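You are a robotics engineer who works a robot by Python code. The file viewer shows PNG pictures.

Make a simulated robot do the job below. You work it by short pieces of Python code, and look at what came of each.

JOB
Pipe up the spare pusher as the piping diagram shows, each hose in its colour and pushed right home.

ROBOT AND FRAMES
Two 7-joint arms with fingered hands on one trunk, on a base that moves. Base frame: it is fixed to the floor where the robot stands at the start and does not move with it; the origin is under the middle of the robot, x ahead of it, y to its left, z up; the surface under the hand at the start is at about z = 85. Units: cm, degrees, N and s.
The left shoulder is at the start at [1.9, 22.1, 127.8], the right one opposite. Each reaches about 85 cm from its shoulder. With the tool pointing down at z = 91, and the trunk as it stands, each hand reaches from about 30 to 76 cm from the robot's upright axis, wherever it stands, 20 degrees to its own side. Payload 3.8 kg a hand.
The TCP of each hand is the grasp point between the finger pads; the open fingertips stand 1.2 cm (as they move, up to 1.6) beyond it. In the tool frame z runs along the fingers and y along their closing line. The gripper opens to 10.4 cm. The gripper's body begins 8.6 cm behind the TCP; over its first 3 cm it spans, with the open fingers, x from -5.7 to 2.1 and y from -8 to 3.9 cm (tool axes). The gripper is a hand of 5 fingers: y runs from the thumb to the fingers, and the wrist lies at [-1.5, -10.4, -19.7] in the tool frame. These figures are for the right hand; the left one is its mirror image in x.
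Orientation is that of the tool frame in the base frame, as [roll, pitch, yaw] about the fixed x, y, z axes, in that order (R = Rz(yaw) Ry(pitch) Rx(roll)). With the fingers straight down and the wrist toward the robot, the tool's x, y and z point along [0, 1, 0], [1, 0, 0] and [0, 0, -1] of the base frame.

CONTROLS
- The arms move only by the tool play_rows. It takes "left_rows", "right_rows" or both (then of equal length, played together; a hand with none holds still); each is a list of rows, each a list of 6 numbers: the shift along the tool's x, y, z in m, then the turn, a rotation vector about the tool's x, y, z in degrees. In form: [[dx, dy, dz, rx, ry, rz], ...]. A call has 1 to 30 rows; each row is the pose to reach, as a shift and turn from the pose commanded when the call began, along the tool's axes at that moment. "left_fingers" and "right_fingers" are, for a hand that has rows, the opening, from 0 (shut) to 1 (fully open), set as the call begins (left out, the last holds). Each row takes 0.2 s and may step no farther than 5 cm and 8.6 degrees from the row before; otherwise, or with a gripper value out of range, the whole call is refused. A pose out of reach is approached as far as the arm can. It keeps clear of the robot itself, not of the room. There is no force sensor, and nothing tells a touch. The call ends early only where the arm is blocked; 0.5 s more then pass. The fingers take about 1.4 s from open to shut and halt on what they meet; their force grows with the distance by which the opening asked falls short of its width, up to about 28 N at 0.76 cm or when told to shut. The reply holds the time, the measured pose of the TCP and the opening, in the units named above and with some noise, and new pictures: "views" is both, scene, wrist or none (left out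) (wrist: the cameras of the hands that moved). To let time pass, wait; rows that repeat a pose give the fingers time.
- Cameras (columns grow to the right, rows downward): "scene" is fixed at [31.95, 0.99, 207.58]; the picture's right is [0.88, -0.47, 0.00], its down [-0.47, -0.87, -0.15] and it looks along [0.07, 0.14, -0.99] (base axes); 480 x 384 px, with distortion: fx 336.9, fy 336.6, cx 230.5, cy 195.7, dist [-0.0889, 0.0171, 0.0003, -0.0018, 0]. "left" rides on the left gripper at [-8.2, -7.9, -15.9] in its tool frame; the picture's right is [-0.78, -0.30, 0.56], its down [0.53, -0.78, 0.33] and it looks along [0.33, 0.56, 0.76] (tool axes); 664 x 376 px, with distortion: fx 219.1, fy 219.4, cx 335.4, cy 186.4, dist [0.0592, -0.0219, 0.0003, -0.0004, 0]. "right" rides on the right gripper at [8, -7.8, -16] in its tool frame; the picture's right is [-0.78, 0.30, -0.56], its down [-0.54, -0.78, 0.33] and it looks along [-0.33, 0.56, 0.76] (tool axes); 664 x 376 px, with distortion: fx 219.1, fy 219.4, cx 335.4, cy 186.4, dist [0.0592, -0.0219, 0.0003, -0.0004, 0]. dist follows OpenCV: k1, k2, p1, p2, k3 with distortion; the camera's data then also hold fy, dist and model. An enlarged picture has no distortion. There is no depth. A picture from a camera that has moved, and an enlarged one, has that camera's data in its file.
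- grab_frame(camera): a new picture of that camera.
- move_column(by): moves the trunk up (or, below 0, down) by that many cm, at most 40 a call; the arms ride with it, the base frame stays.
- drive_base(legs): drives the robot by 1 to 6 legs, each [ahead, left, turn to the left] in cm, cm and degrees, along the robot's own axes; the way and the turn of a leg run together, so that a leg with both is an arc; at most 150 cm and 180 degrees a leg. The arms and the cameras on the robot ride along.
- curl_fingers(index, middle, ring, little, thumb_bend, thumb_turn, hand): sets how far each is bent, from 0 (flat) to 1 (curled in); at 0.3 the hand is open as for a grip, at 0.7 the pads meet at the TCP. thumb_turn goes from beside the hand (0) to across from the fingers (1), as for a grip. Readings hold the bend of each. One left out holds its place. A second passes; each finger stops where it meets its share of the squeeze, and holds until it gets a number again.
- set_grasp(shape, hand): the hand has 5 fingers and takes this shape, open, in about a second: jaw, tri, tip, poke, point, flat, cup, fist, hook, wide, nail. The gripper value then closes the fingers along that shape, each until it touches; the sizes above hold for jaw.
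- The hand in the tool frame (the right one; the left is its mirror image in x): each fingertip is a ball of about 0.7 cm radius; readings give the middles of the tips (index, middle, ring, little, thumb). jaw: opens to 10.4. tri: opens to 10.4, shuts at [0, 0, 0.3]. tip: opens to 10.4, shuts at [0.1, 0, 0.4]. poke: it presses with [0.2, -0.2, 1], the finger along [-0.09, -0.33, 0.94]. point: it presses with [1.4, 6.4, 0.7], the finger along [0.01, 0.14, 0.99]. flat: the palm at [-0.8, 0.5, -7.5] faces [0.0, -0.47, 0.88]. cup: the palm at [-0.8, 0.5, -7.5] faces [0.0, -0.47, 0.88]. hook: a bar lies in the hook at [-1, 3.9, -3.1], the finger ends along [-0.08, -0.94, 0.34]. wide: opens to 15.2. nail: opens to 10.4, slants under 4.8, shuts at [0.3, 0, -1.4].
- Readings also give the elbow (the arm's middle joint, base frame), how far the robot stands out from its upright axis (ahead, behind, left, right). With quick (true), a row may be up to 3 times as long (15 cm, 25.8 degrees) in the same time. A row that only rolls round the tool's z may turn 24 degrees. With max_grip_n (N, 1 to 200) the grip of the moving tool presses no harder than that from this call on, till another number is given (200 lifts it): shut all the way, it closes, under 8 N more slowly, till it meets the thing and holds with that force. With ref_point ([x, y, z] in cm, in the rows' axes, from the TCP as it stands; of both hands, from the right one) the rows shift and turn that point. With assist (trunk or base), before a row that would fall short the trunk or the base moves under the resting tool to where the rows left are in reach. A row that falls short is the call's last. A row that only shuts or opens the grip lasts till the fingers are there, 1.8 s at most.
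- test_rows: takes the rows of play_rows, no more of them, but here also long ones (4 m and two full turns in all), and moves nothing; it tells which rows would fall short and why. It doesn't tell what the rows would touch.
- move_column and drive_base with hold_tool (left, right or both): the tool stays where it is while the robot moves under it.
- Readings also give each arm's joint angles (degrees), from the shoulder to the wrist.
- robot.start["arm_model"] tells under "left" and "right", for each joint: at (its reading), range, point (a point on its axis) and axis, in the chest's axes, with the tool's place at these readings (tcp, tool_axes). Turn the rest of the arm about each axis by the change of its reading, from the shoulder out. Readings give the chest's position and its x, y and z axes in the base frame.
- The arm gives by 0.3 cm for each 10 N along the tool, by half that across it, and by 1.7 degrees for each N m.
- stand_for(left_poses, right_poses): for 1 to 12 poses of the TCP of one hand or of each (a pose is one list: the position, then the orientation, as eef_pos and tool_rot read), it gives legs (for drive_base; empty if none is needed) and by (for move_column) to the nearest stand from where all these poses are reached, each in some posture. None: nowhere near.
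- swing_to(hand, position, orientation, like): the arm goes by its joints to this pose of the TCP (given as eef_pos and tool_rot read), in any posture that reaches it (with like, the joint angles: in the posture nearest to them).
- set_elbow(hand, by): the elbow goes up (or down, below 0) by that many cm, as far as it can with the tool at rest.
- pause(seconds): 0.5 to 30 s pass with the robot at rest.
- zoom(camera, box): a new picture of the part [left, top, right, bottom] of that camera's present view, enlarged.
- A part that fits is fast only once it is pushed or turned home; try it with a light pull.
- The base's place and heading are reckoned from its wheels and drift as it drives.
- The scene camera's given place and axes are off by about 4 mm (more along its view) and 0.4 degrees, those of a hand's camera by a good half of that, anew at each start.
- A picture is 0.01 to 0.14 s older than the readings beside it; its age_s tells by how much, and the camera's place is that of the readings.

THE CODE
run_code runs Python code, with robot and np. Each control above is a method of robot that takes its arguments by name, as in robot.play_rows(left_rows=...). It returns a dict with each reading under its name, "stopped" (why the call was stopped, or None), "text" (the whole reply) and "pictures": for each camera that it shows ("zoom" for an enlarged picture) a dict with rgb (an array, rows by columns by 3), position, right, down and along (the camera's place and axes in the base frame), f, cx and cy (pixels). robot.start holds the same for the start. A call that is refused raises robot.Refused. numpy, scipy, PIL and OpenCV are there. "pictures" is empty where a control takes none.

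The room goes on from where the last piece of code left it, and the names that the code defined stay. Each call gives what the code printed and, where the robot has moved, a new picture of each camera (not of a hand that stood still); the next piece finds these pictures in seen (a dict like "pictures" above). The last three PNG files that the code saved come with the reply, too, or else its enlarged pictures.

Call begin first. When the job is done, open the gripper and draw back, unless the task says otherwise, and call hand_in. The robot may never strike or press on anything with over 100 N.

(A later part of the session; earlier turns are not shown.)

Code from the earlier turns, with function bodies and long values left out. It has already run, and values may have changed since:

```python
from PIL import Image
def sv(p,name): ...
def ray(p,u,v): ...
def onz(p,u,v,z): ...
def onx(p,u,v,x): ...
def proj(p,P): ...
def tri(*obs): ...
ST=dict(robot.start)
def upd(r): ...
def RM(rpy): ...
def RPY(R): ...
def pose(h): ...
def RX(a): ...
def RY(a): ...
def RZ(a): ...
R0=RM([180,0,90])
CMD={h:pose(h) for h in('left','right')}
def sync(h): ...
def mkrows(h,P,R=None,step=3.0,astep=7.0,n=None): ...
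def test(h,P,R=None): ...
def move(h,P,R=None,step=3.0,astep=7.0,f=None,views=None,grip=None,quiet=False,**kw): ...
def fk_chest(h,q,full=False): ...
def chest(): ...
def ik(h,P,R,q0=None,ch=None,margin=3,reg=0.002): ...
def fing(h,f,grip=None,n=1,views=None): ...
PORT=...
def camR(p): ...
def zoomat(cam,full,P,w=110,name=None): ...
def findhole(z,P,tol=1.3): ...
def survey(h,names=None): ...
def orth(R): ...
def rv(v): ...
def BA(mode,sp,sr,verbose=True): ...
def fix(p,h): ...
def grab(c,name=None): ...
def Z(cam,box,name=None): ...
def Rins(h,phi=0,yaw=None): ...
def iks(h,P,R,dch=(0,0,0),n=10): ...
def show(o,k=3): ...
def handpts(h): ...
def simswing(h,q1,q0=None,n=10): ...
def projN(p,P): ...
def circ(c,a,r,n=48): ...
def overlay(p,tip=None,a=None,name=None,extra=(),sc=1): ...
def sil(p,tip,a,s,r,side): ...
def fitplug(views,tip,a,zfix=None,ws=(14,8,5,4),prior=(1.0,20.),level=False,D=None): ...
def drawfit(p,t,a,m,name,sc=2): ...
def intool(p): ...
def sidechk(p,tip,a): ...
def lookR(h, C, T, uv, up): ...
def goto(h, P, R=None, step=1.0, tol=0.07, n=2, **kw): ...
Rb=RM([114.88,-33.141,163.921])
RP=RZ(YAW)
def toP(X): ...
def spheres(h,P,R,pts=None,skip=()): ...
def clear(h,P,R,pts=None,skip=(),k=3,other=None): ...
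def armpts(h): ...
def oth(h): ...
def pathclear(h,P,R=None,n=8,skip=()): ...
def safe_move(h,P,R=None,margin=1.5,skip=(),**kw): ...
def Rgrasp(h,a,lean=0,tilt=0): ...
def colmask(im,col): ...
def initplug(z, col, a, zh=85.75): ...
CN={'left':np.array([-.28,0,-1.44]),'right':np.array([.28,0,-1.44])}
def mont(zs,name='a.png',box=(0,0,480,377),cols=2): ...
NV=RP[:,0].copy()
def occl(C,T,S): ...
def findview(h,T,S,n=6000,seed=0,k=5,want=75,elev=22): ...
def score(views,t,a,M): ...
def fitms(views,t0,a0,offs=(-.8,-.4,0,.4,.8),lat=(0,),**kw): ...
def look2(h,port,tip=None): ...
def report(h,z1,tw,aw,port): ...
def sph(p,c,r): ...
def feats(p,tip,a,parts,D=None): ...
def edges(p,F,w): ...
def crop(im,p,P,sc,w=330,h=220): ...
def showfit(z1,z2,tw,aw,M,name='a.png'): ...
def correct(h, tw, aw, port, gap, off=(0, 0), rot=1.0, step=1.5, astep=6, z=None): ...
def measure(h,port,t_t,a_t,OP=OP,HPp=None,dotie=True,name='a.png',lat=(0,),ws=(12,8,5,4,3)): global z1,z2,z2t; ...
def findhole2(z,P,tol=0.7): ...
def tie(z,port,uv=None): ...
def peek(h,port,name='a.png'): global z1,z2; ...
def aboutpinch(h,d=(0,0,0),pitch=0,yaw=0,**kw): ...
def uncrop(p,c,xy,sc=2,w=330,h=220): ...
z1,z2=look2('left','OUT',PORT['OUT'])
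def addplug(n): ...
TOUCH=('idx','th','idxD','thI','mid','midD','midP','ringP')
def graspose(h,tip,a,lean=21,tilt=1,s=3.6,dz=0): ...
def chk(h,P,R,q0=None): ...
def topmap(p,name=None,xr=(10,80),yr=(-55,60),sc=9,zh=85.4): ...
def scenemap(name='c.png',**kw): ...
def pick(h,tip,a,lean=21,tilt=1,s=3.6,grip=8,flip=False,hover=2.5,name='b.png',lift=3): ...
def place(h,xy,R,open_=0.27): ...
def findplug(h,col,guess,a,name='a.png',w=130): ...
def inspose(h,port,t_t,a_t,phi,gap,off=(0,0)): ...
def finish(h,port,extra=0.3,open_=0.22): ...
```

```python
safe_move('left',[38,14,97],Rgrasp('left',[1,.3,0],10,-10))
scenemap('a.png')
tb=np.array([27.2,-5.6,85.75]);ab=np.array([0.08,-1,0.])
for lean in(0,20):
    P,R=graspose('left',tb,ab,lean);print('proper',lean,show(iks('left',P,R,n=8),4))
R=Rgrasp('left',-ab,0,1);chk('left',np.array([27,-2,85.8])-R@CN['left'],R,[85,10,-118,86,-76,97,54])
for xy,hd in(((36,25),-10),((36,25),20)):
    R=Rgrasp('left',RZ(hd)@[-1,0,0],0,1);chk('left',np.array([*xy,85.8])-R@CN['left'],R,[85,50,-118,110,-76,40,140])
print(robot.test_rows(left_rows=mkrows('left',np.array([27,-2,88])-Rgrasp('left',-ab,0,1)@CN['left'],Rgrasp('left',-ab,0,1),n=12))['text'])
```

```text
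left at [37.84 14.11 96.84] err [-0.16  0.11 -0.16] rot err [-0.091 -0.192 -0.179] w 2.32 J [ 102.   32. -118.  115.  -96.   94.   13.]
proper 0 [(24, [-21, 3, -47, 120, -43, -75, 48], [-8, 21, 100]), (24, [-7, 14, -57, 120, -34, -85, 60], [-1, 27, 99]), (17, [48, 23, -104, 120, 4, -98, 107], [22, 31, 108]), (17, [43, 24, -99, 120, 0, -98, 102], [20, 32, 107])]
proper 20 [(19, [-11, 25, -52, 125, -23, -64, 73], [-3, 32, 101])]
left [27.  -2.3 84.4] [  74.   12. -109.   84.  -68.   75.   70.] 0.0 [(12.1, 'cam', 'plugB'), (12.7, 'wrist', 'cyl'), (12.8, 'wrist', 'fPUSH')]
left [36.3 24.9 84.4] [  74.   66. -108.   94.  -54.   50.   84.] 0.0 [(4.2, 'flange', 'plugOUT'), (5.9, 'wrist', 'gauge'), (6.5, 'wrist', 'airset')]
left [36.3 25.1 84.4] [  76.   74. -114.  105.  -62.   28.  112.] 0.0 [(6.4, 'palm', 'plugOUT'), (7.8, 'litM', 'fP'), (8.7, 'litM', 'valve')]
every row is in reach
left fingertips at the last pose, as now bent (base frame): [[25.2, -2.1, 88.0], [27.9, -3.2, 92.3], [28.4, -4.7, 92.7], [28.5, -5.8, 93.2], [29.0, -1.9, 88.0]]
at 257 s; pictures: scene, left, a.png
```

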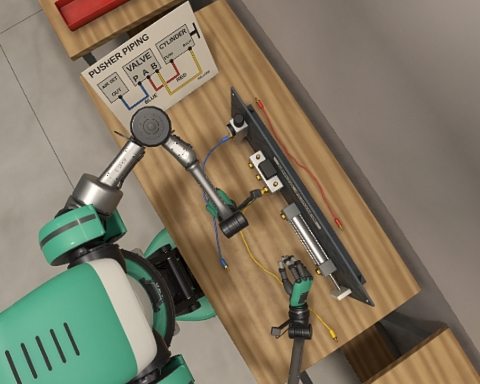

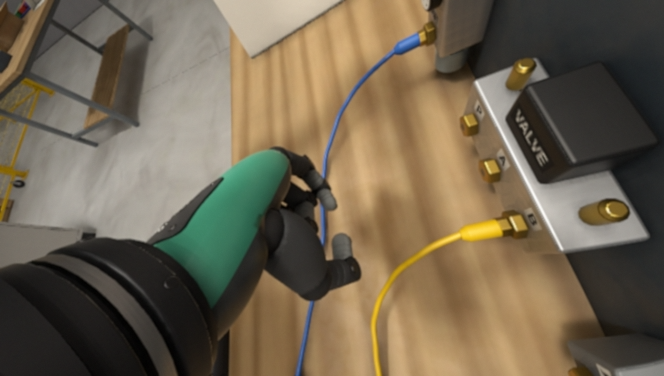

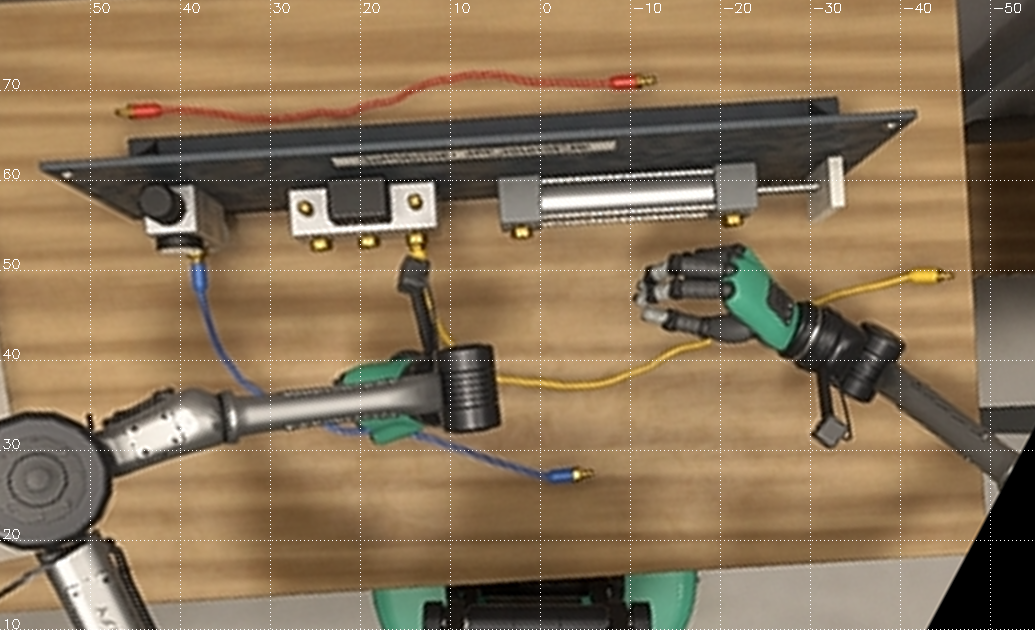

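```python
safe_move('right',[45,-28,106],RZ(30)@RY(-20)@R0)
safe_move('right',[45,-35,100],R0)
upd(robot.set_grasp(shape='nail',hand='right'));fing('right',0.245)
fing('left',0.26)
R=Rgrasp('left',-ab,0,1)
safe_move('left',[30,6,95],Rgrasp('left',[.5,1,0],0,0))
safe_move('left',np.array([28,-2.3,89.5])-R@CN['left'],R,skip=TOUCH)
tb,ab=findplug('left','blue',(27,-2.3),ab)
```

```text
SKIP [45, -28, 106] right hand would fall short: row 5, 6, 7, 8 (row 5: joint 3, 5 at its end (1 is at the shoulder); short by 1.1 cm and 3.0 degrees; another posture of the arm reaches the last pose; with assist the robot looks for a place from which the rows are in reach)
right fingertips at the last pose, as now bent (base frame): [[45.8, -26.4,
SKIP [45, -35, 100] right hand would fall short: row 5, 6, 7, 8, 9, 10 (row 5: joint 3, 5 at its end (1 is at the shoulder); short by 0.8 cm and 3.0 degrees; another posture of the arm reaches the last pose; with assist the robot looks for a place from which the rows are in reach)
right fingertips at the last pose, as now bent (base frame): [[46.5,
right w 2.5 bend [0.71, 0.93, 0.95, 0.96, 0.5, 1.0] tips [[0.22, 1.9, -1.29], [-0.86, -0.45, -4.64], [-2.49, -0.69, -5.5], [-3.64, -0.76, -6.18], [0.12, -2.1, -1.51]]
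left w 2.71 bend [0.71, 0.93, 0.95, 0.97, 0.5, 1.0] tips [[-0.26, 2.14, -1.22], [0.95, -0.42, -4.67], [2.51, -0.72, -5.5], [3.59, -0.89, -6.33], [-0.24, -2.09, -1.49]]
left at [30.08  6.   94.95] err [ 0.08  0.   -0.05] rot err [0.044 0.313 0.265] w 2.72 J [  90.   20. -110.   98.  -66.   94.   49.]
left at [27.9  -2.76 88.08] err [-0.097 -0.179  0.02 ] rot err [ 0.299  0.024 -0.074] w 2.72 J [  79.   12. -110.   87.  -63.   76.   71.]
plug tip [26.902 -5.905 85.751] a [ 0.104 -0.995  0.   ] heading -84 score 39
at 264 s; pictures: scene, right, left, a.png
```

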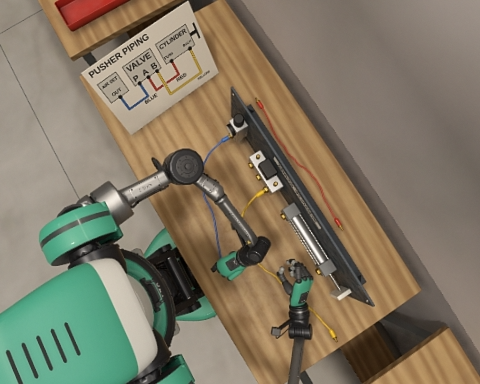

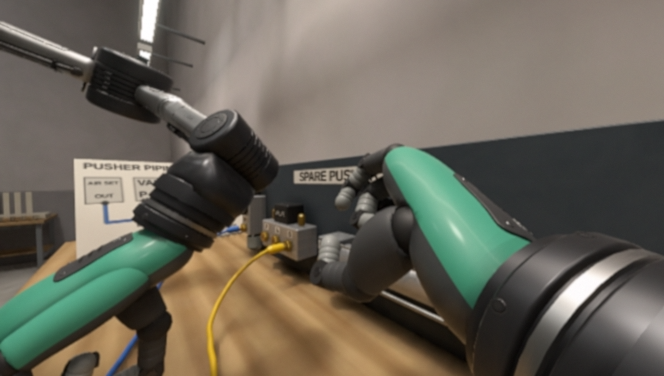

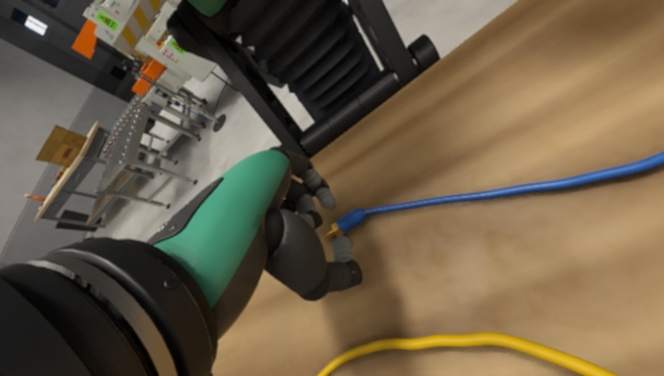

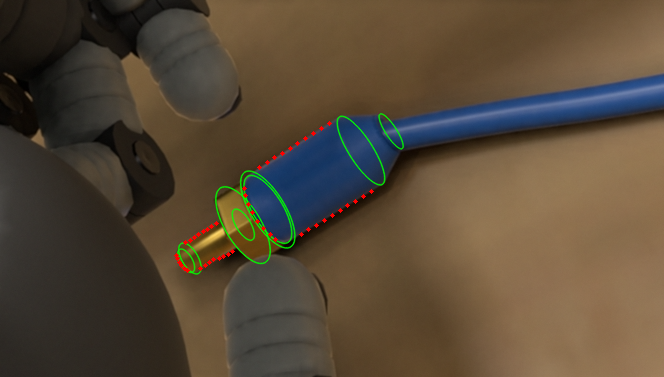

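```python
safe_move('right',[44,-22,103],Rb)
pick('left',tb,ab,lean=0,s=3.4,flip=True,lift=2,grip=12)
R1=Rgrasp('left',RZ(-50)@[-1,0,0],0,1);R2=Rgrasp('left',RZ(-10)@[-1,0,0],0,1)
ok=safe_move('left',np.array([29,12,87.8])-R1@CN['left'],R1,margin=.5,skip=TOUCH)
if ok: print(place('left',(34,24.5),R2))
scenemap('a.png');
```

```text
right at [ 44.21 -22.   103.  ] err [0.21 0.   0.  ] rot err [0.028 0.157 0.09 ] w 2.53 J [  82.   67. -125.   83. -142.  -70. -110.]
left at [26.56 -2.78 85.19] err [0.006 0.024 0.03 ] cmd off [-0.067 -0.038  0.105]
left at [26.65 -2.86 84.28] err [ 0.163 -0.017 -0.155] rot err [ 0.089  0.11  -0.043] w 2.77 J [  75.   12. -112.   85.  -65.   73.   71.]
left w 1.0 bend [0.74, 0.96, 0.98, 0.99, 0.5, 1.0] tips [[-0.36, 1.09, -1.33], [0.82, -0.44, -5.25], [2.53, -0.67, -6.01], [3.54, -0.83, -6.59], [-0.31, -1.44, -1.58]]
left at [26.68 -2.86 86.42] err [ 0.193 -0.017 -0.015] rot err [-0.099 -0.01   0.057] w 0.94 J [  78.   13. -110.   88.  -64.   74.   72.]
[-0.36, 1.09, -1.33] [-0.23, -1.37, -1.57] 0.94
left at [29.2  11.77 85.98] err [ 0.039  0.001 -0.38 ] rot err [-0.217 -0.052  0.1  ] w 0.94 J [  80.   47. -114.  104.  -63.   60.   81.]
left at [34.17 24.52 86.08] err [-0.101  0.093 -0.08 ] rot err [ 0.116  0.081 -0.   ] w 0.94 J [  78.   70. -112.  101.  -56.   49.   87.]
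left at [34.44 24.45 84.35] err [ 0.169  0.023 -0.06 ] rot err [ 0.197 -0.035 -0.1  ] w 0.94 J [  76.   68. -112.   99.  -56.   48.   85.]
left w 2.75 bend [0.71, 0.93, 0.97, 0.97, 0.5, 1.0] tips [[-0.17, 2.1, -1.26], [0.82, -0.45, -4.62], [2.47, -0.66, -5.89], [3.69, -0.82, -6.33], [-0.19, -2.22, -1.52]]
left at [34.26 24.41 89.41] err [-0.011 -0.017 -0.   ] rot err [ 0.098 -0.018 -0.2  ] w 2.73 J [  81.   73. -110.  105.  -58.   53.   91.]
True
at 279 s; pictures: scene, right, left, b.png, a.png
```

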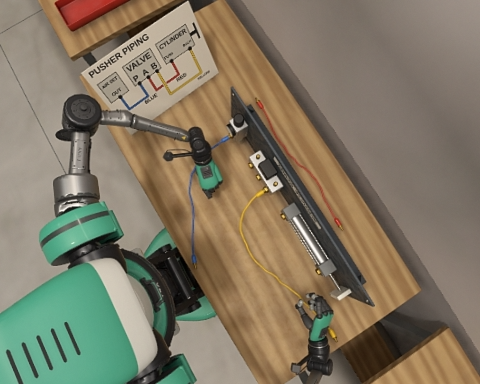

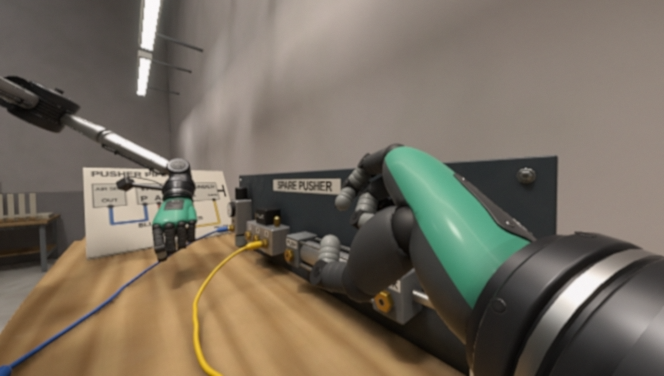

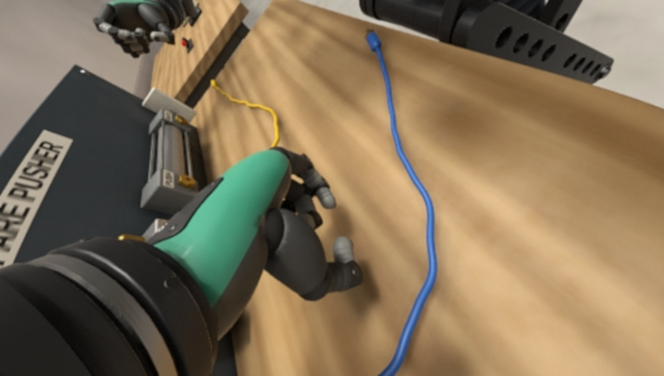

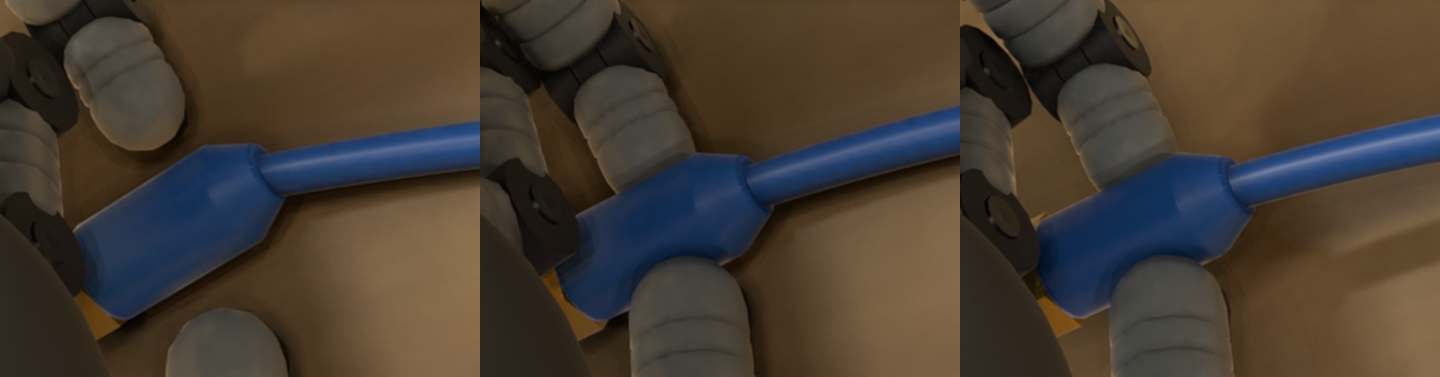

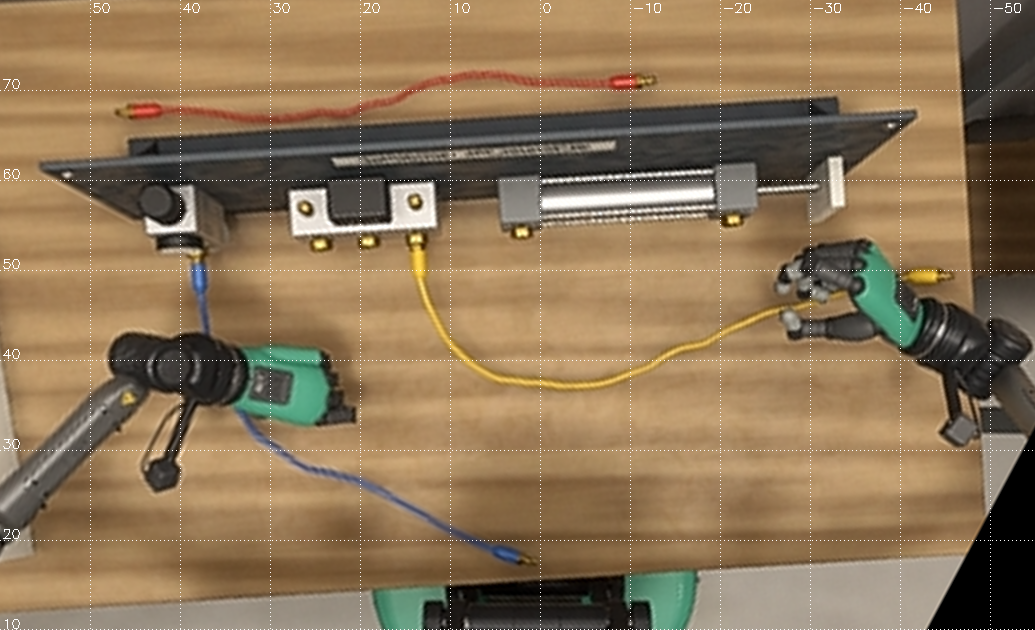

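```python
def swingclear(h,q1,n=14):
    q0=np.array(ST[h+'_joint angles'],float);c,Rc=chest();best=[];O=oth(h)
    for t in np.linspace(0,1,n+1):
        P,R,pts=fk_chest(h,q0+(np.array(q1)-q0)*t,True);P=Rc@P+c;R=Rc@R;pts=pts@Rc.T+c
        best.append(clear(h,P,R,pts,k=1,other=O)[0]+(round(t,2),))
    return min(best)
def swing(h,P,R,like,margin=6):
    q,e,_=ik(h,P,R,like);c=swingclear(h,q);print('swing',q.round(),round(e,2),c)
    if e>.3 or c[0]<margin: print('no swing');return False
    upd(robot.swing_to(hand=h,position=list(map(float,P)),orientation=list(map(float,RPY(R))),like=list(map(float,q))));CMD[h]=(np.array(P,float),R)
    print(h,pose(h)[0],ST[h+'_joint angles']);return True
safe_move('left',[36,26,100],Rgrasp('left',[0,1,0],0,0))
safe_move('right',[40,-24,116],Rb)
swing('right',[42,-36,108],R0,[95,70,-107,120,-130,60,-115])
```

```text
left at [ 36.12  25.82 100.03] err [ 0.12 -0.18  0.03] rot err [-0.  -0.2 -0.2] w 2.73 J [  97.   54. -109.   98.  -64.  102.   43.]
right at [ 40.1  -24.07 116.08] err [ 0.1  -0.07  0.08] rot err [-0.025  0.277  0.145] w 2.53 J [ 100.   90. -120.  105. -159.  -59.  -89.]
swing [ 101.   96.  -99.  126. -111.   60. -144.] 0.0 (8.1, 'idxD', 'panel', np.float64(0.71))
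right [ 42.01 -36.04 107.86] [97.2, 96.1, -95.4, 126.2, -110.9, 58.8, -144.3]
at 286 s; pictures: scene, right, left
```

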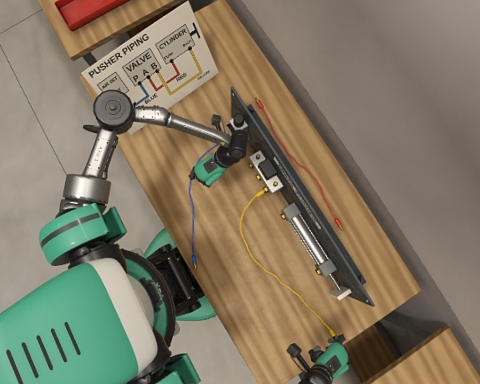

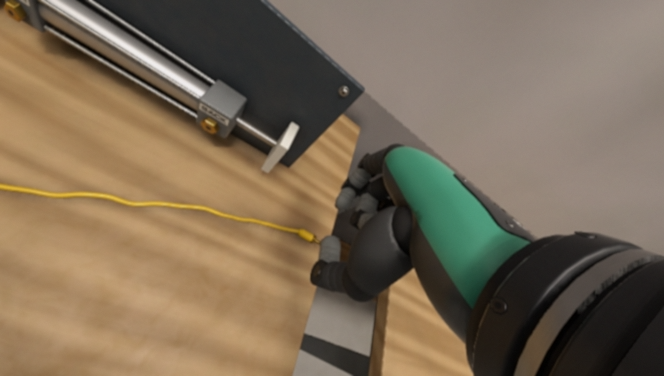

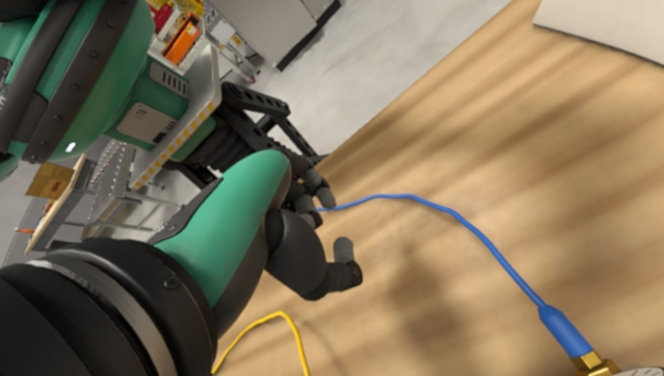

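```python
ty,ay=findplug('right','yellow',(49.3,-42.5),(.05,-1),w=110)
for lean in(12,22): chk('right',*graspose('right',ty,ay,lean,s=3.75),[85,30,-118,70,-76,97,40])
R=Rgrasp('right',-ay,0,1)
safe_move('right',np.array([ty[0]-1.1,ty[1]+3.4,89.5])-R@CN['right'],R,skip=TOUCH)
ty,ay=findplug('right','yellow',ty-3*ay,ay)
```

```text
plug tip [ 48.815 -46.182  85.75 ] a [ 0.008 -1.    -0.   ] heading -90 score 41
right [ 48.8 -42.5  84.3] [  71.   18. -117.   11.  -76.   99.   -4.] 1.66 [(-1.7, 'wrist', 'panel'), (3.1, 'flange', 'rod'), (9.4, 'flange', 'foot')]
right [ 48.8 -42.7  84.3] [  70.   16. -119.   11.  -82.   99.    3.] 1.53 [(-4.0, 'wrist', 'panel'), (0.9, 'flange', 'rod'), (8.2, 'flange', 'foot')]
right at [ 47.9  -43.05  88.19] err [0.157 0.012 0.13 ] rot err [-0.001  0.1   -0.056] w 2.53 J [  81.   79. -112.   95. -123.   24. -141.]
plug tip [ 48.731 -45.929  85.749] a [-0.011 -1.    -0.   ] heading -91 score 40
at 288 s; pictures: scene, right, a.png
```

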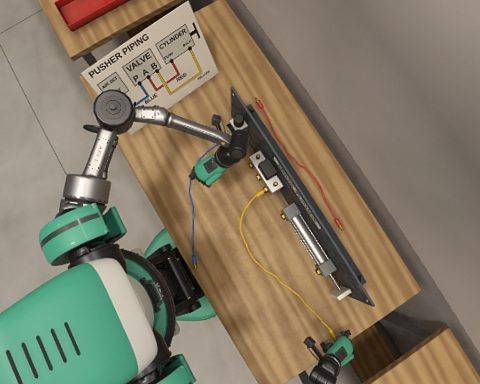

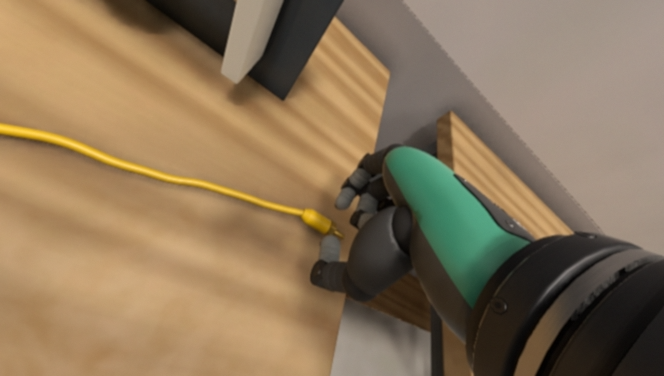

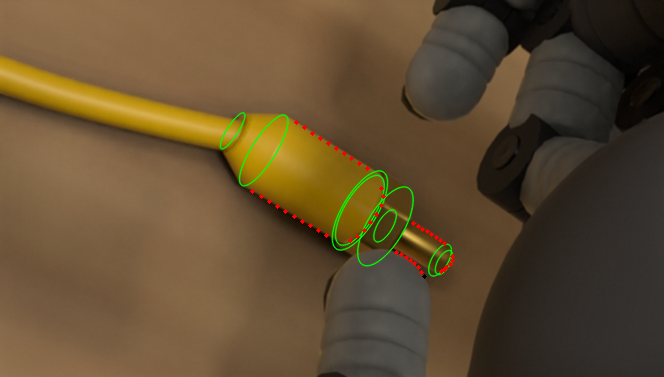

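```python
upd(robot.curl_fingers(hand='right',middle=1.0,ring=1.0,little=1.0))
R=Rgrasp('right',-ay,0,1)
for zc in (88.5,86.6,86.0,85.8,85.6,85.4):
    move('right',np.array([38,-39,zc])-R@CN['right'],R,step=.7 if zc<88 else 2,quiet=True);p,R_=pose('right');ft=np.array(ST['right_fingertips'])
    print(zc,'centre z',(p+R_@CN['right'])[2].round(2),'idx',(p+R_@ft[0])[2].round(2),'th',(p+R_@ft[4])[2].round(2),ft[0],ft[4])
move('right',np.array([38,-39,89])-R@CN['right'],R)
```

```text
88.5 centre z 88.72 idx 88.65 th 88.76 [ 0.3   2.03 -1.34] [ 0.12 -2.1  -1.51]
86.6 centre z 86.45 idx 86.38 th 86.49 [ 0.3   2.03 -1.34] [ 0.12 -2.1  -1.51]
86.0 centre z 85.79 idx 85.72 th 85.83 [ 0.3   2.03 -1.34] [ 0.12 -2.1  -1.51]
85.8 centre z 85.82 idx 85.79 th 85.86 [ 0.27  2.01 -1.38] [ 0.12 -2.1  -1.51]
85.6 centre z 85.77 idx 85.78 th 85.81 [ 0.3   1.88 -1.42] [ 0.12 -2.1  -1.51]
85.4 centre z 85.7 idx 85.63 th 85.81 [ 0.32  1.92 -1.34] [ 0.21 -2.17 -1.59]
right at [ 38.06 -39.2   87.46] err [ 0.038  0.08  -0.1  ] rot err [ 0.001  0.1   -0.092] w 2.6 J [  73.   92. -110.  117. -151.   28. -116.]
at 295 s; pictures: scene, right
```

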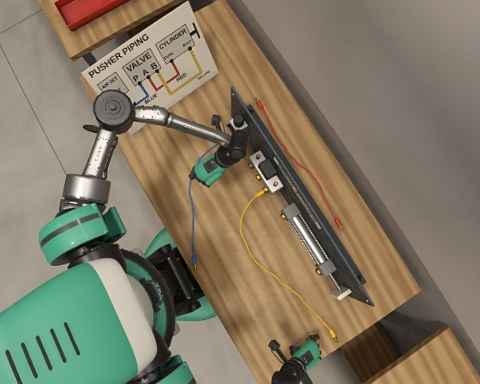

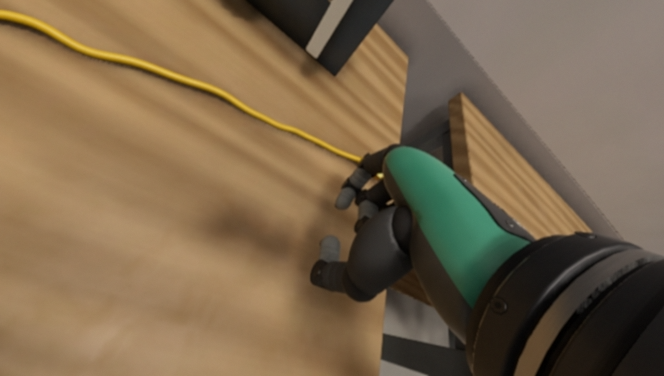

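```python
pick('right',ty+[0,-.05,0],ay,lean=0,s=3.4,flip=True,lift=2,grip=12)
R=Rgrasp('right',RZ(-2)@-ay,0,1)
safe_move('right',np.array([39.5,-41.6,87.6])-R@CN['right'],R,margin=.5,skip=TOUCH)
move('right',np.array([39.5,-41.6,85.85])-R@CN['right'],R,step=.7)
fing('right',0.245,grip=200,n=5)
Z('right',[236,150,456,275],'a.png');
```

```text
right at [ 48.86 -42.79  85.21] err [0.071 0.069 0.05 ] cmd off [0.09  0.141 0.112]
right at [ 48.96 -42.76  84.31] err [ 0.081 -0.042 -0.133] rot err [ 0.001  0.1   -0.092] w 2.58 J [  72.   73. -107.   88. -128.   21. -134.]
right w 1.02 bend [0.74, 0.99, 1.0, 1.0, 0.5, 1.0] tips [[0.4, 1.04, -1.43], [-0.82, -0.35, -5.51], [-2.46, -0.7, -6.31], [-3.61, -0.71, -6.81], [0.33, -1.38, -1.5]]
right at [ 49.   -42.66  86.38] err [ 0.121  0.058 -0.063] rot err [ 0.003  0.3   -0.092] w 0.99 J [  74.   75. -106.   91. -126.   23. -137.]
[0.4, 1.04, -1.43] [0.33, -1.38, -1.5] 0.99
right at [ 39.72 -41.96  85.96] err [ 0.208 -0.079 -0.2  ] rot err [-0.2    0.009  0.008] w 0.99 J [  67.   90. -105.  110. -149.   25. -116.]
right at [ 39.65 -41.75  84.37] err [ 0.138  0.131 -0.04 ] rot err [-0.095  0.104  0.008] w 0.99 J [  65.   87. -106.  107. -154.   24. -111.]
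right w 2.64 bend [0.71, 0.93, 0.95, 0.96, 0.5, 1.0] tips [[0.19, 2.02, -1.37], [-0.86, -0.35, -4.72], [-2.53, -0.78, -5.5], [-3.69, -0.74, -6.19], [0.31, -2.08, -1.42]]
at 307 s; pictures: scene, right, b.png, a.png
```

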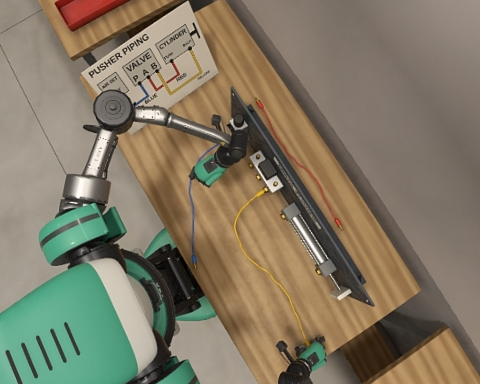

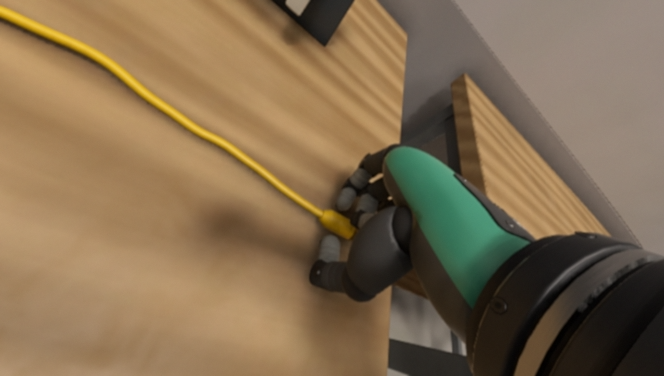

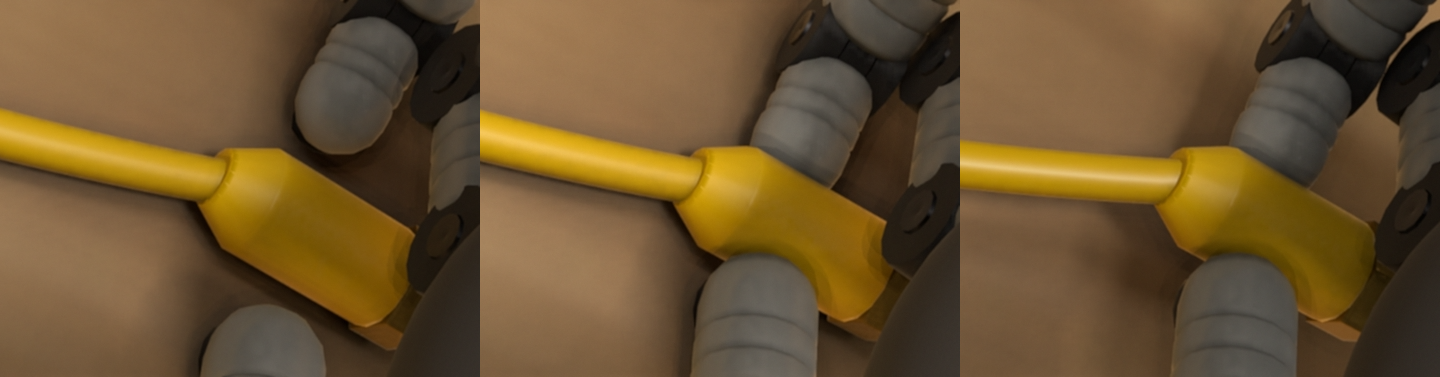

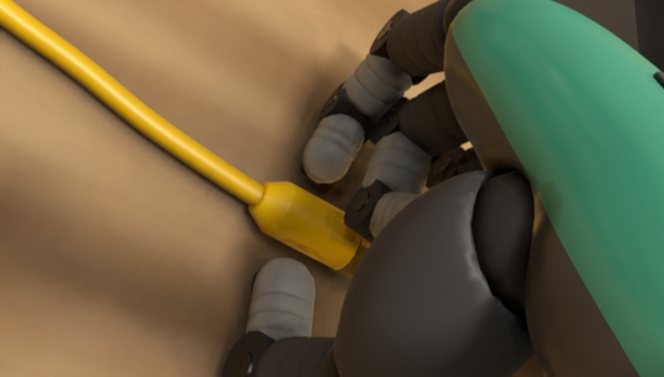

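```python
move('right',CMD['right'][0]+[0,0,5],step=1.5)
safe_move('right',[39,-40,95],Rgrasp('right',[.3,1,0],0,0))
safe_move('right',[39,-38,95],Rgrasp('right',[1,0,0],5,0))
P,R=graspose('right',[39.2,-45.3,85.75],np.array([-.05,-1,0]),22,s=3.75,dz=3.5)
safe_move('right',P+[1,0,0],R,skip=TOUCH)
ty,ay=findplug('right','yellow',(39.5,-42),(-.05,-1))
chk('right',*graspose('right',ty,ay,22,s=3.75))
def mir(R): return np.diag([1,-1,1.])@R@np.diag([-1,1,1.])
safe_move('left',[38,22,102],Rgrasp('left',[1,0,0],0,-15))
safe_move('left',[44,14,106],mir(RZ(35)@RY(-20)@R0))
safe_move('left',[43.1,3,101.5],RZ(7)@mir(Rb))
```

```text
right at [ 39.62 -41.78  89.34] err [ 0.108  0.101 -0.07 ] rot err [-0.2    0.009  0.008] w 2.64 J [  68.   94. -101.  114. -141.   28. -125.]
right at [ 38.92 -39.99  95.17] err [-0.08  0.01  0.17] rot err [ 0.287 -0.086 -0.101] w 2.64 J [  72.   98.  -96.  126. -140.   48. -112.]
right at [ 39.02 -37.84  94.97] err [ 0.02  0.16 -0.03] rot err [0.099 0.1   0.309] w 2.64 J [  74.   73.  -93.  119. -132.  101.  -39.]
right at [ 40.36 -41.88  87.71] err [ 0.012 -0.052 -0.12 ] rot err [-0.095  0.21  -0.125] w 2.64 J [ 72.  46. -97.  65. -96. 108.  31.]
plug tip [ 39.277 -44.943  85.75 ] a [-0.044 -0.999  0.   ] heading -93 score 31
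right [ 39.4 -41.5  84.3] [ 69.  45. -98.  63. -96. 104.  31.] 0.0 [(2.4, 'wrist', 'rod'), (4.9, 'wrist', 'panel'), (8.3, 'wrist', 'cyl')]
left at [ 38.06  21.93 102.06] err [ 0.06 -0.07  0.06] rot err [-0.1  0.2 -0.2] w 2.73 J [ 102.   57. -108.  122. -100.   99.  -25.]
left at [ 44.2   13.94 106.01] err [ 0.2  -0.06  0.01] rot err [ 0.164 -0.115 -0.1  ] w 2.73 J [ 109.   76. -122.  133. -139.   28. -129.]
left at [ 43.1    2.97 101.53] err [ 0.   -0.03  0.03] rot err [-0.162 -0.005  0.219] w 2.73 J [  36.   56.  -71.  104. -147.  -32. -127.]
at 324 s; pictures: scene, right, left, a.png
```

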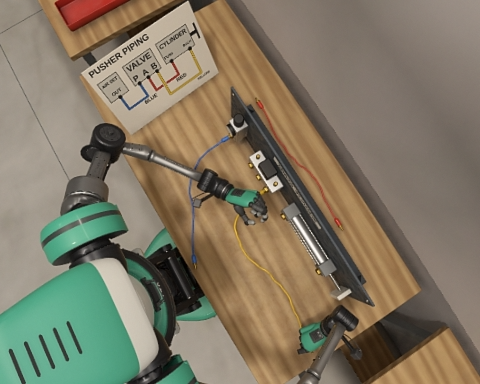

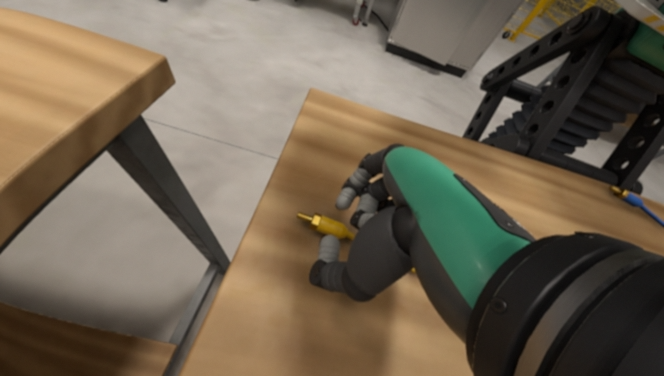

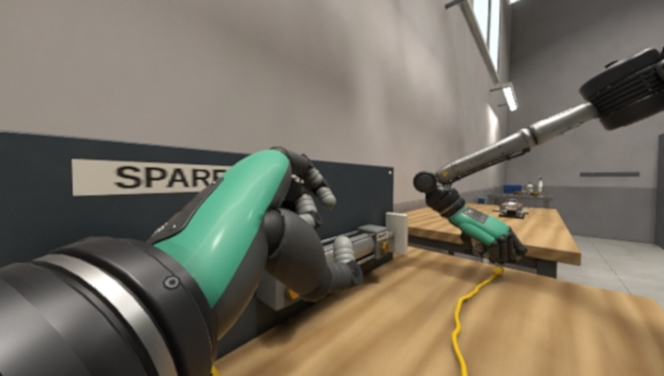

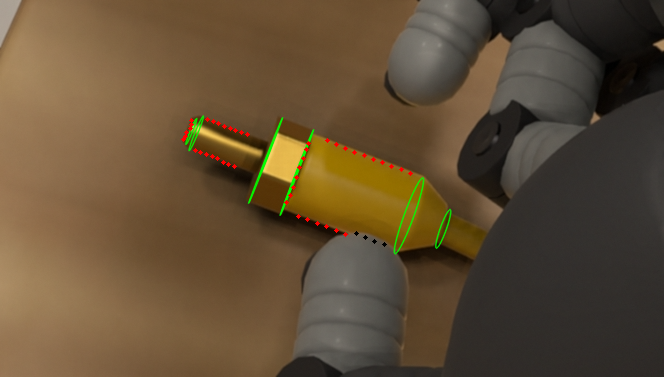

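```python
t_t,a_t=pick('right',ty,ay,lean=22,s=3.8,grip=17)
R=RZ(45)@CMD['right'][1]
ok=safe_move('right',[40,-30,91],R,astep=8,margin=.5,skip=TOUCH)
P,R=inspose('right','BACK',t_t,a_t,18,2.5)
ok=ok and safe_move('right',P,R,astep=8,margin=.5,skip=TOUCH)
OP4R={'pin':(.15,.9),'end':None,'sl-':(2.4,4.3)}
if ok: tw,aw,t_t,a_t=measure('right','BACK',t_t,a_t,OP=OP4R,lat=(-.6,-.3,0,.3,.6),ws=(20,12,8,5,4,3))
```

```text
right at [ 39.44 -41.53  85.15] err [ 0.032 -0.105 -0.01 ] cmd off [-0.017 -0.028  0.014]
right at [ 39.44 -41.46  84.36] err [ 0.05  -0.007  0.016] rot err [-0.095  0.209 -0.346] w 2.56 J [ 68.  44. -98.  62. -96. 104.  31.]
right w 1.11 bend [0.74, 1.0, 1.0, 1.0, 0.5, 1.0] tips [[0.41, 1.18, -1.44], [-0.81, -0.45, -5.73], [-2.46, -0.63, -6.4], [-3.63, -0.76, -7.0], [0.42, -1.38, -1.62]]
right at [ 39.44 -41.27  87.46] err [0.05  0.183 0.116] rot err [-0.092  0.302 -0.284] w 1.1 J [ 71.  48. -97.  68. -96. 108.  33.]
[0.41, 1.18, -1.44] [0.39, -1.35, -1.6] 1.1
right at [ 40.01 -30.04  91.15] err [ 0.01 -0.04  0.15] rot err [-0.006  0.148 -0.109] w 1.02 J [  87.   42. -115.   99. -105.  105.   26.]
right at [ 46.97 -20.27  91.2 ] err [-0.019 -0.054  0.006] rot err [-0.1    0.07   0.125] w 1.07 J [  92.   48. -118.  112. -127.   76.   -8.]
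tie BACK [-1.766 -2.566] 0.30179352
fit tip [ 50.515 -20.383  93.284] a [0.991 0.036 0.131] score 42 of 72
rel port (u,v,z) [-2.511 -0.035  0.689] yaw -1.5 pitch 7.5 | in tool tip [ 4.096 -0.157 -0.7  ] a [ 0.969 -0.017  0.247] lean 14.3 pinch off [ 0.054 -0.092 -0.217] s 3.88
[0.27, 1.16, -1.4] [0.35, -1.24, -1.54] 1.07
at 336 s; pictures: scene, right, b.png, a.png
```

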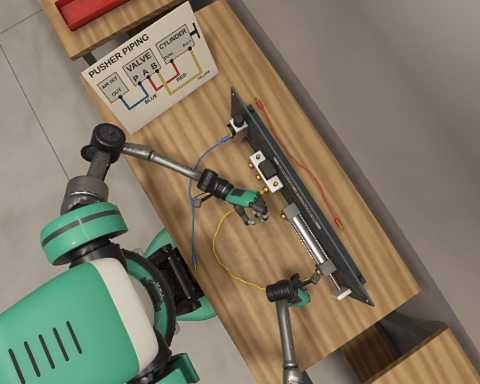

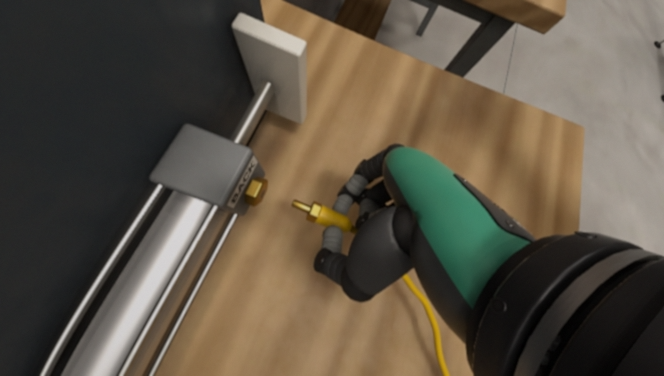

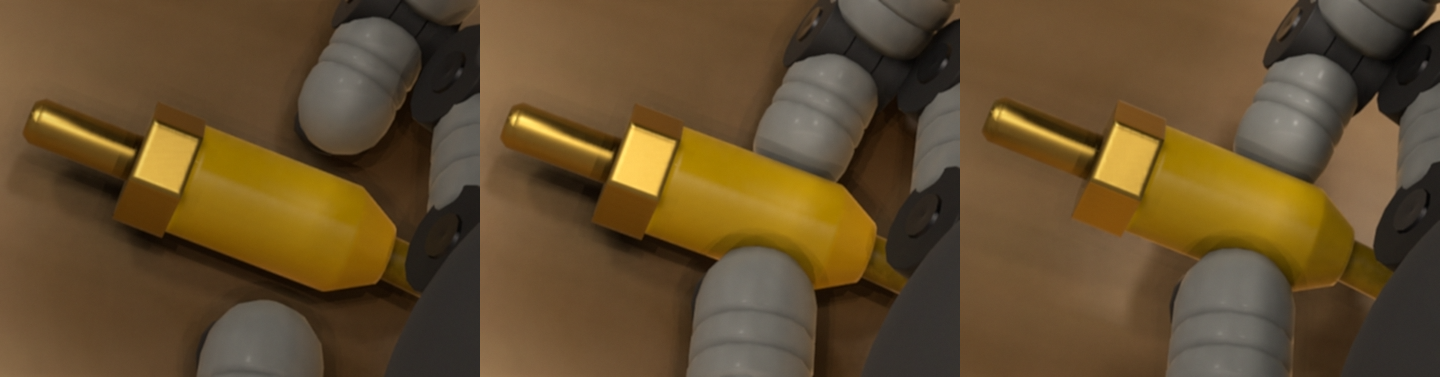

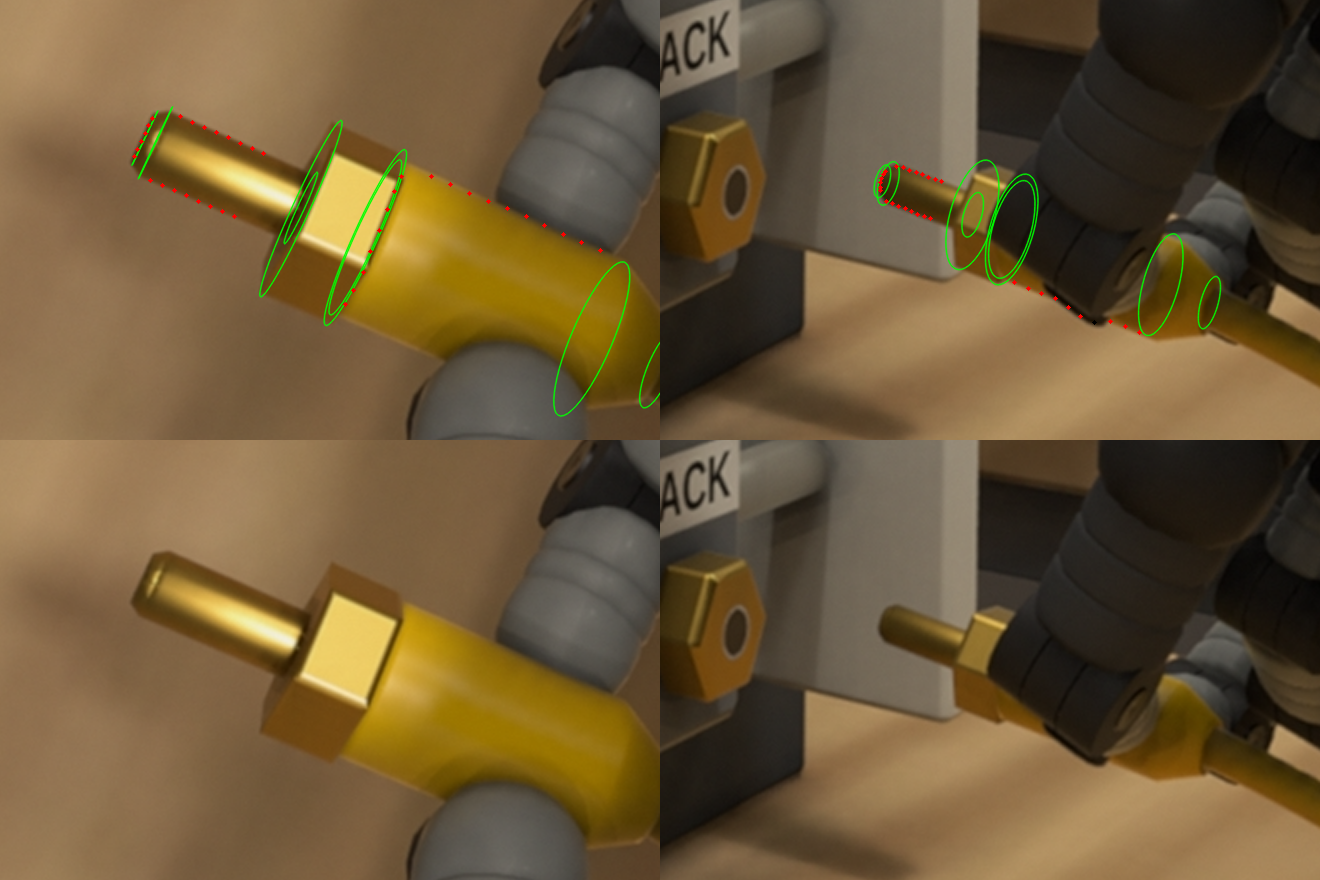

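```python
P,R=correct('right',tw,aw,'BACK',0.5,(0,-.08));print(clear('right',P+2*NV,R))
move('right',P,R,step=1.2,astep=5)
tw,aw,t_t,a_t=measure('right','BACK',t_t,a_t,OP=OP4R,lat=(-.15,0,.15))
def hexring(c,r=1.3):
    t=np.radians(np.arange(0,361,60));return c+r*(np.outer(np.cos(t),RP[:,1])+np.outer(np.sin(t),[0,0,1.]))
def portcheck(z,port,tw,aw,name='b.png'):
    c=PORT[port];im=overlay(z,extra=[hexring(c),hexring(c+NV),circ(c,NV,.45),np.array([tw-2*aw,tw+1.5*aw])],sc=3)
    Image.fromarray(crop(im,z,c-.6*NV,3,380,300)).save(name)
portcheck(z1,'BACK',tw,aw)
```

```text
[(1.4, 'idxP', 'rod'), (1.6, 'th', 'fBACK'), (2.3, 'idxD', 'cyl')]
right at [ 48.88 -19.98  90.85] err [ 0.133  0.185 -0.054] rot err [-0.055 -0.137 -0.259] w 1.07 J [  92.   43. -116.  102. -116.   76.  -19.]
tie BACK [-1.767 -2.267] 0.32554248
fit tip [ 52.757 -20.232  92.505] a [0.999 0.033 0.026] score 44 of 72
rel port (u,v,z) [-0.264 -0.022 -0.089] yaw -1.7 pitch 1.5 | in tool tip [ 4.098 -0.033 -0.66 ] a [ 0.976 -0.001  0.217] lean 12.5 pinch off [ 0.015 -0.03  -0.066] s 3.90
[0.27, 1.16, -1.4] [0.32, -1.38, -1.61] 1.07
at 338 s; pictures: scene, right, a.png, b.png
```

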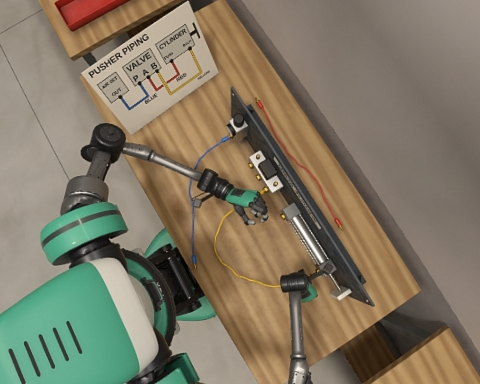

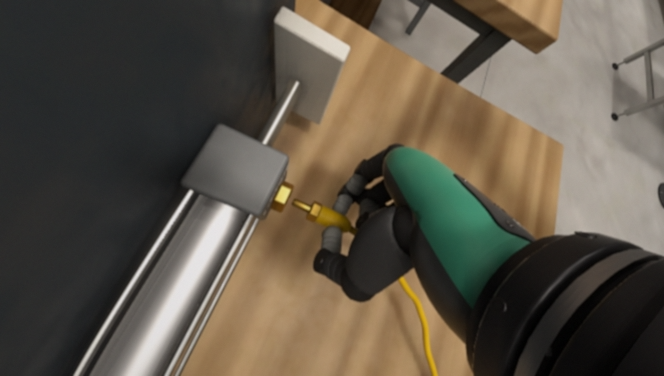

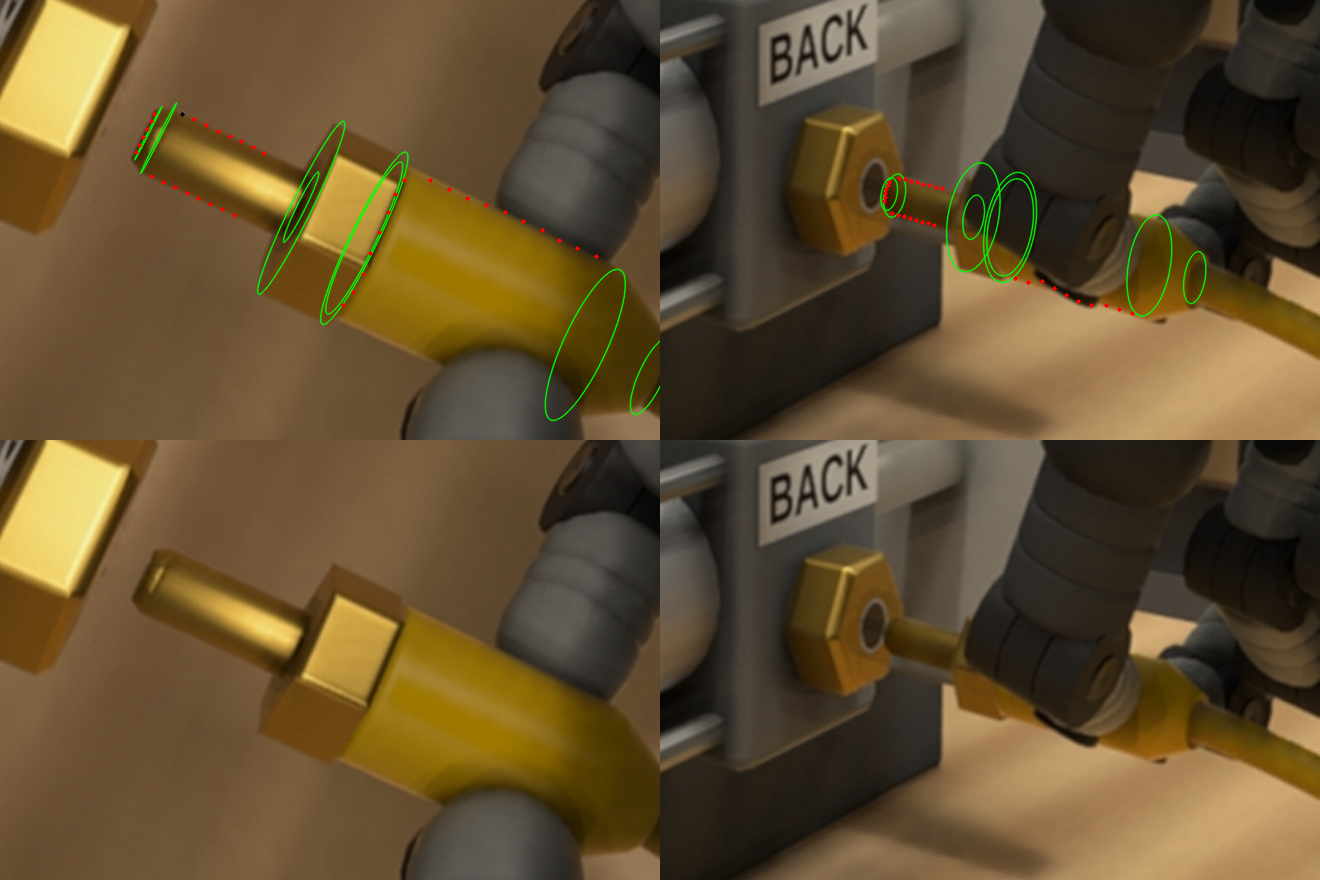

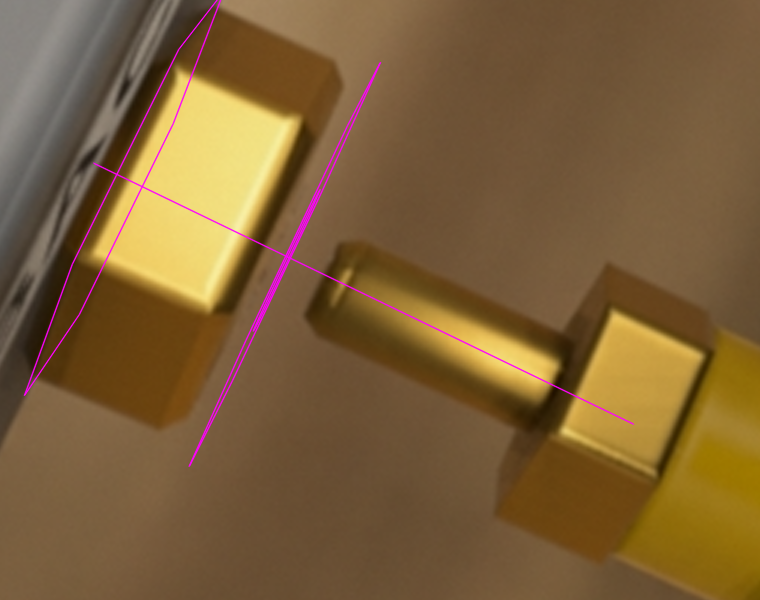

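```python
aboutpinch('right',(1.1,0.04,0.07),step=.37)
peek('right','BACK')
```

```text
right at [ 49.91 -19.88  91.08] err [0.067 0.177 0.106] rot err [-0.152 -0.133 -0.282] w 1.09 J [  92.   42. -115.  100. -116.   76.  -20.]
pinch rel port [-3.305  0.106 -0.186] meas-cmd [-0.054  0.222  0.04 ] [0.27, 1.16, -1.4] [0.26, -1.33, -1.61] 1.09
at 339 s; pictures: scene, right, a.png
```

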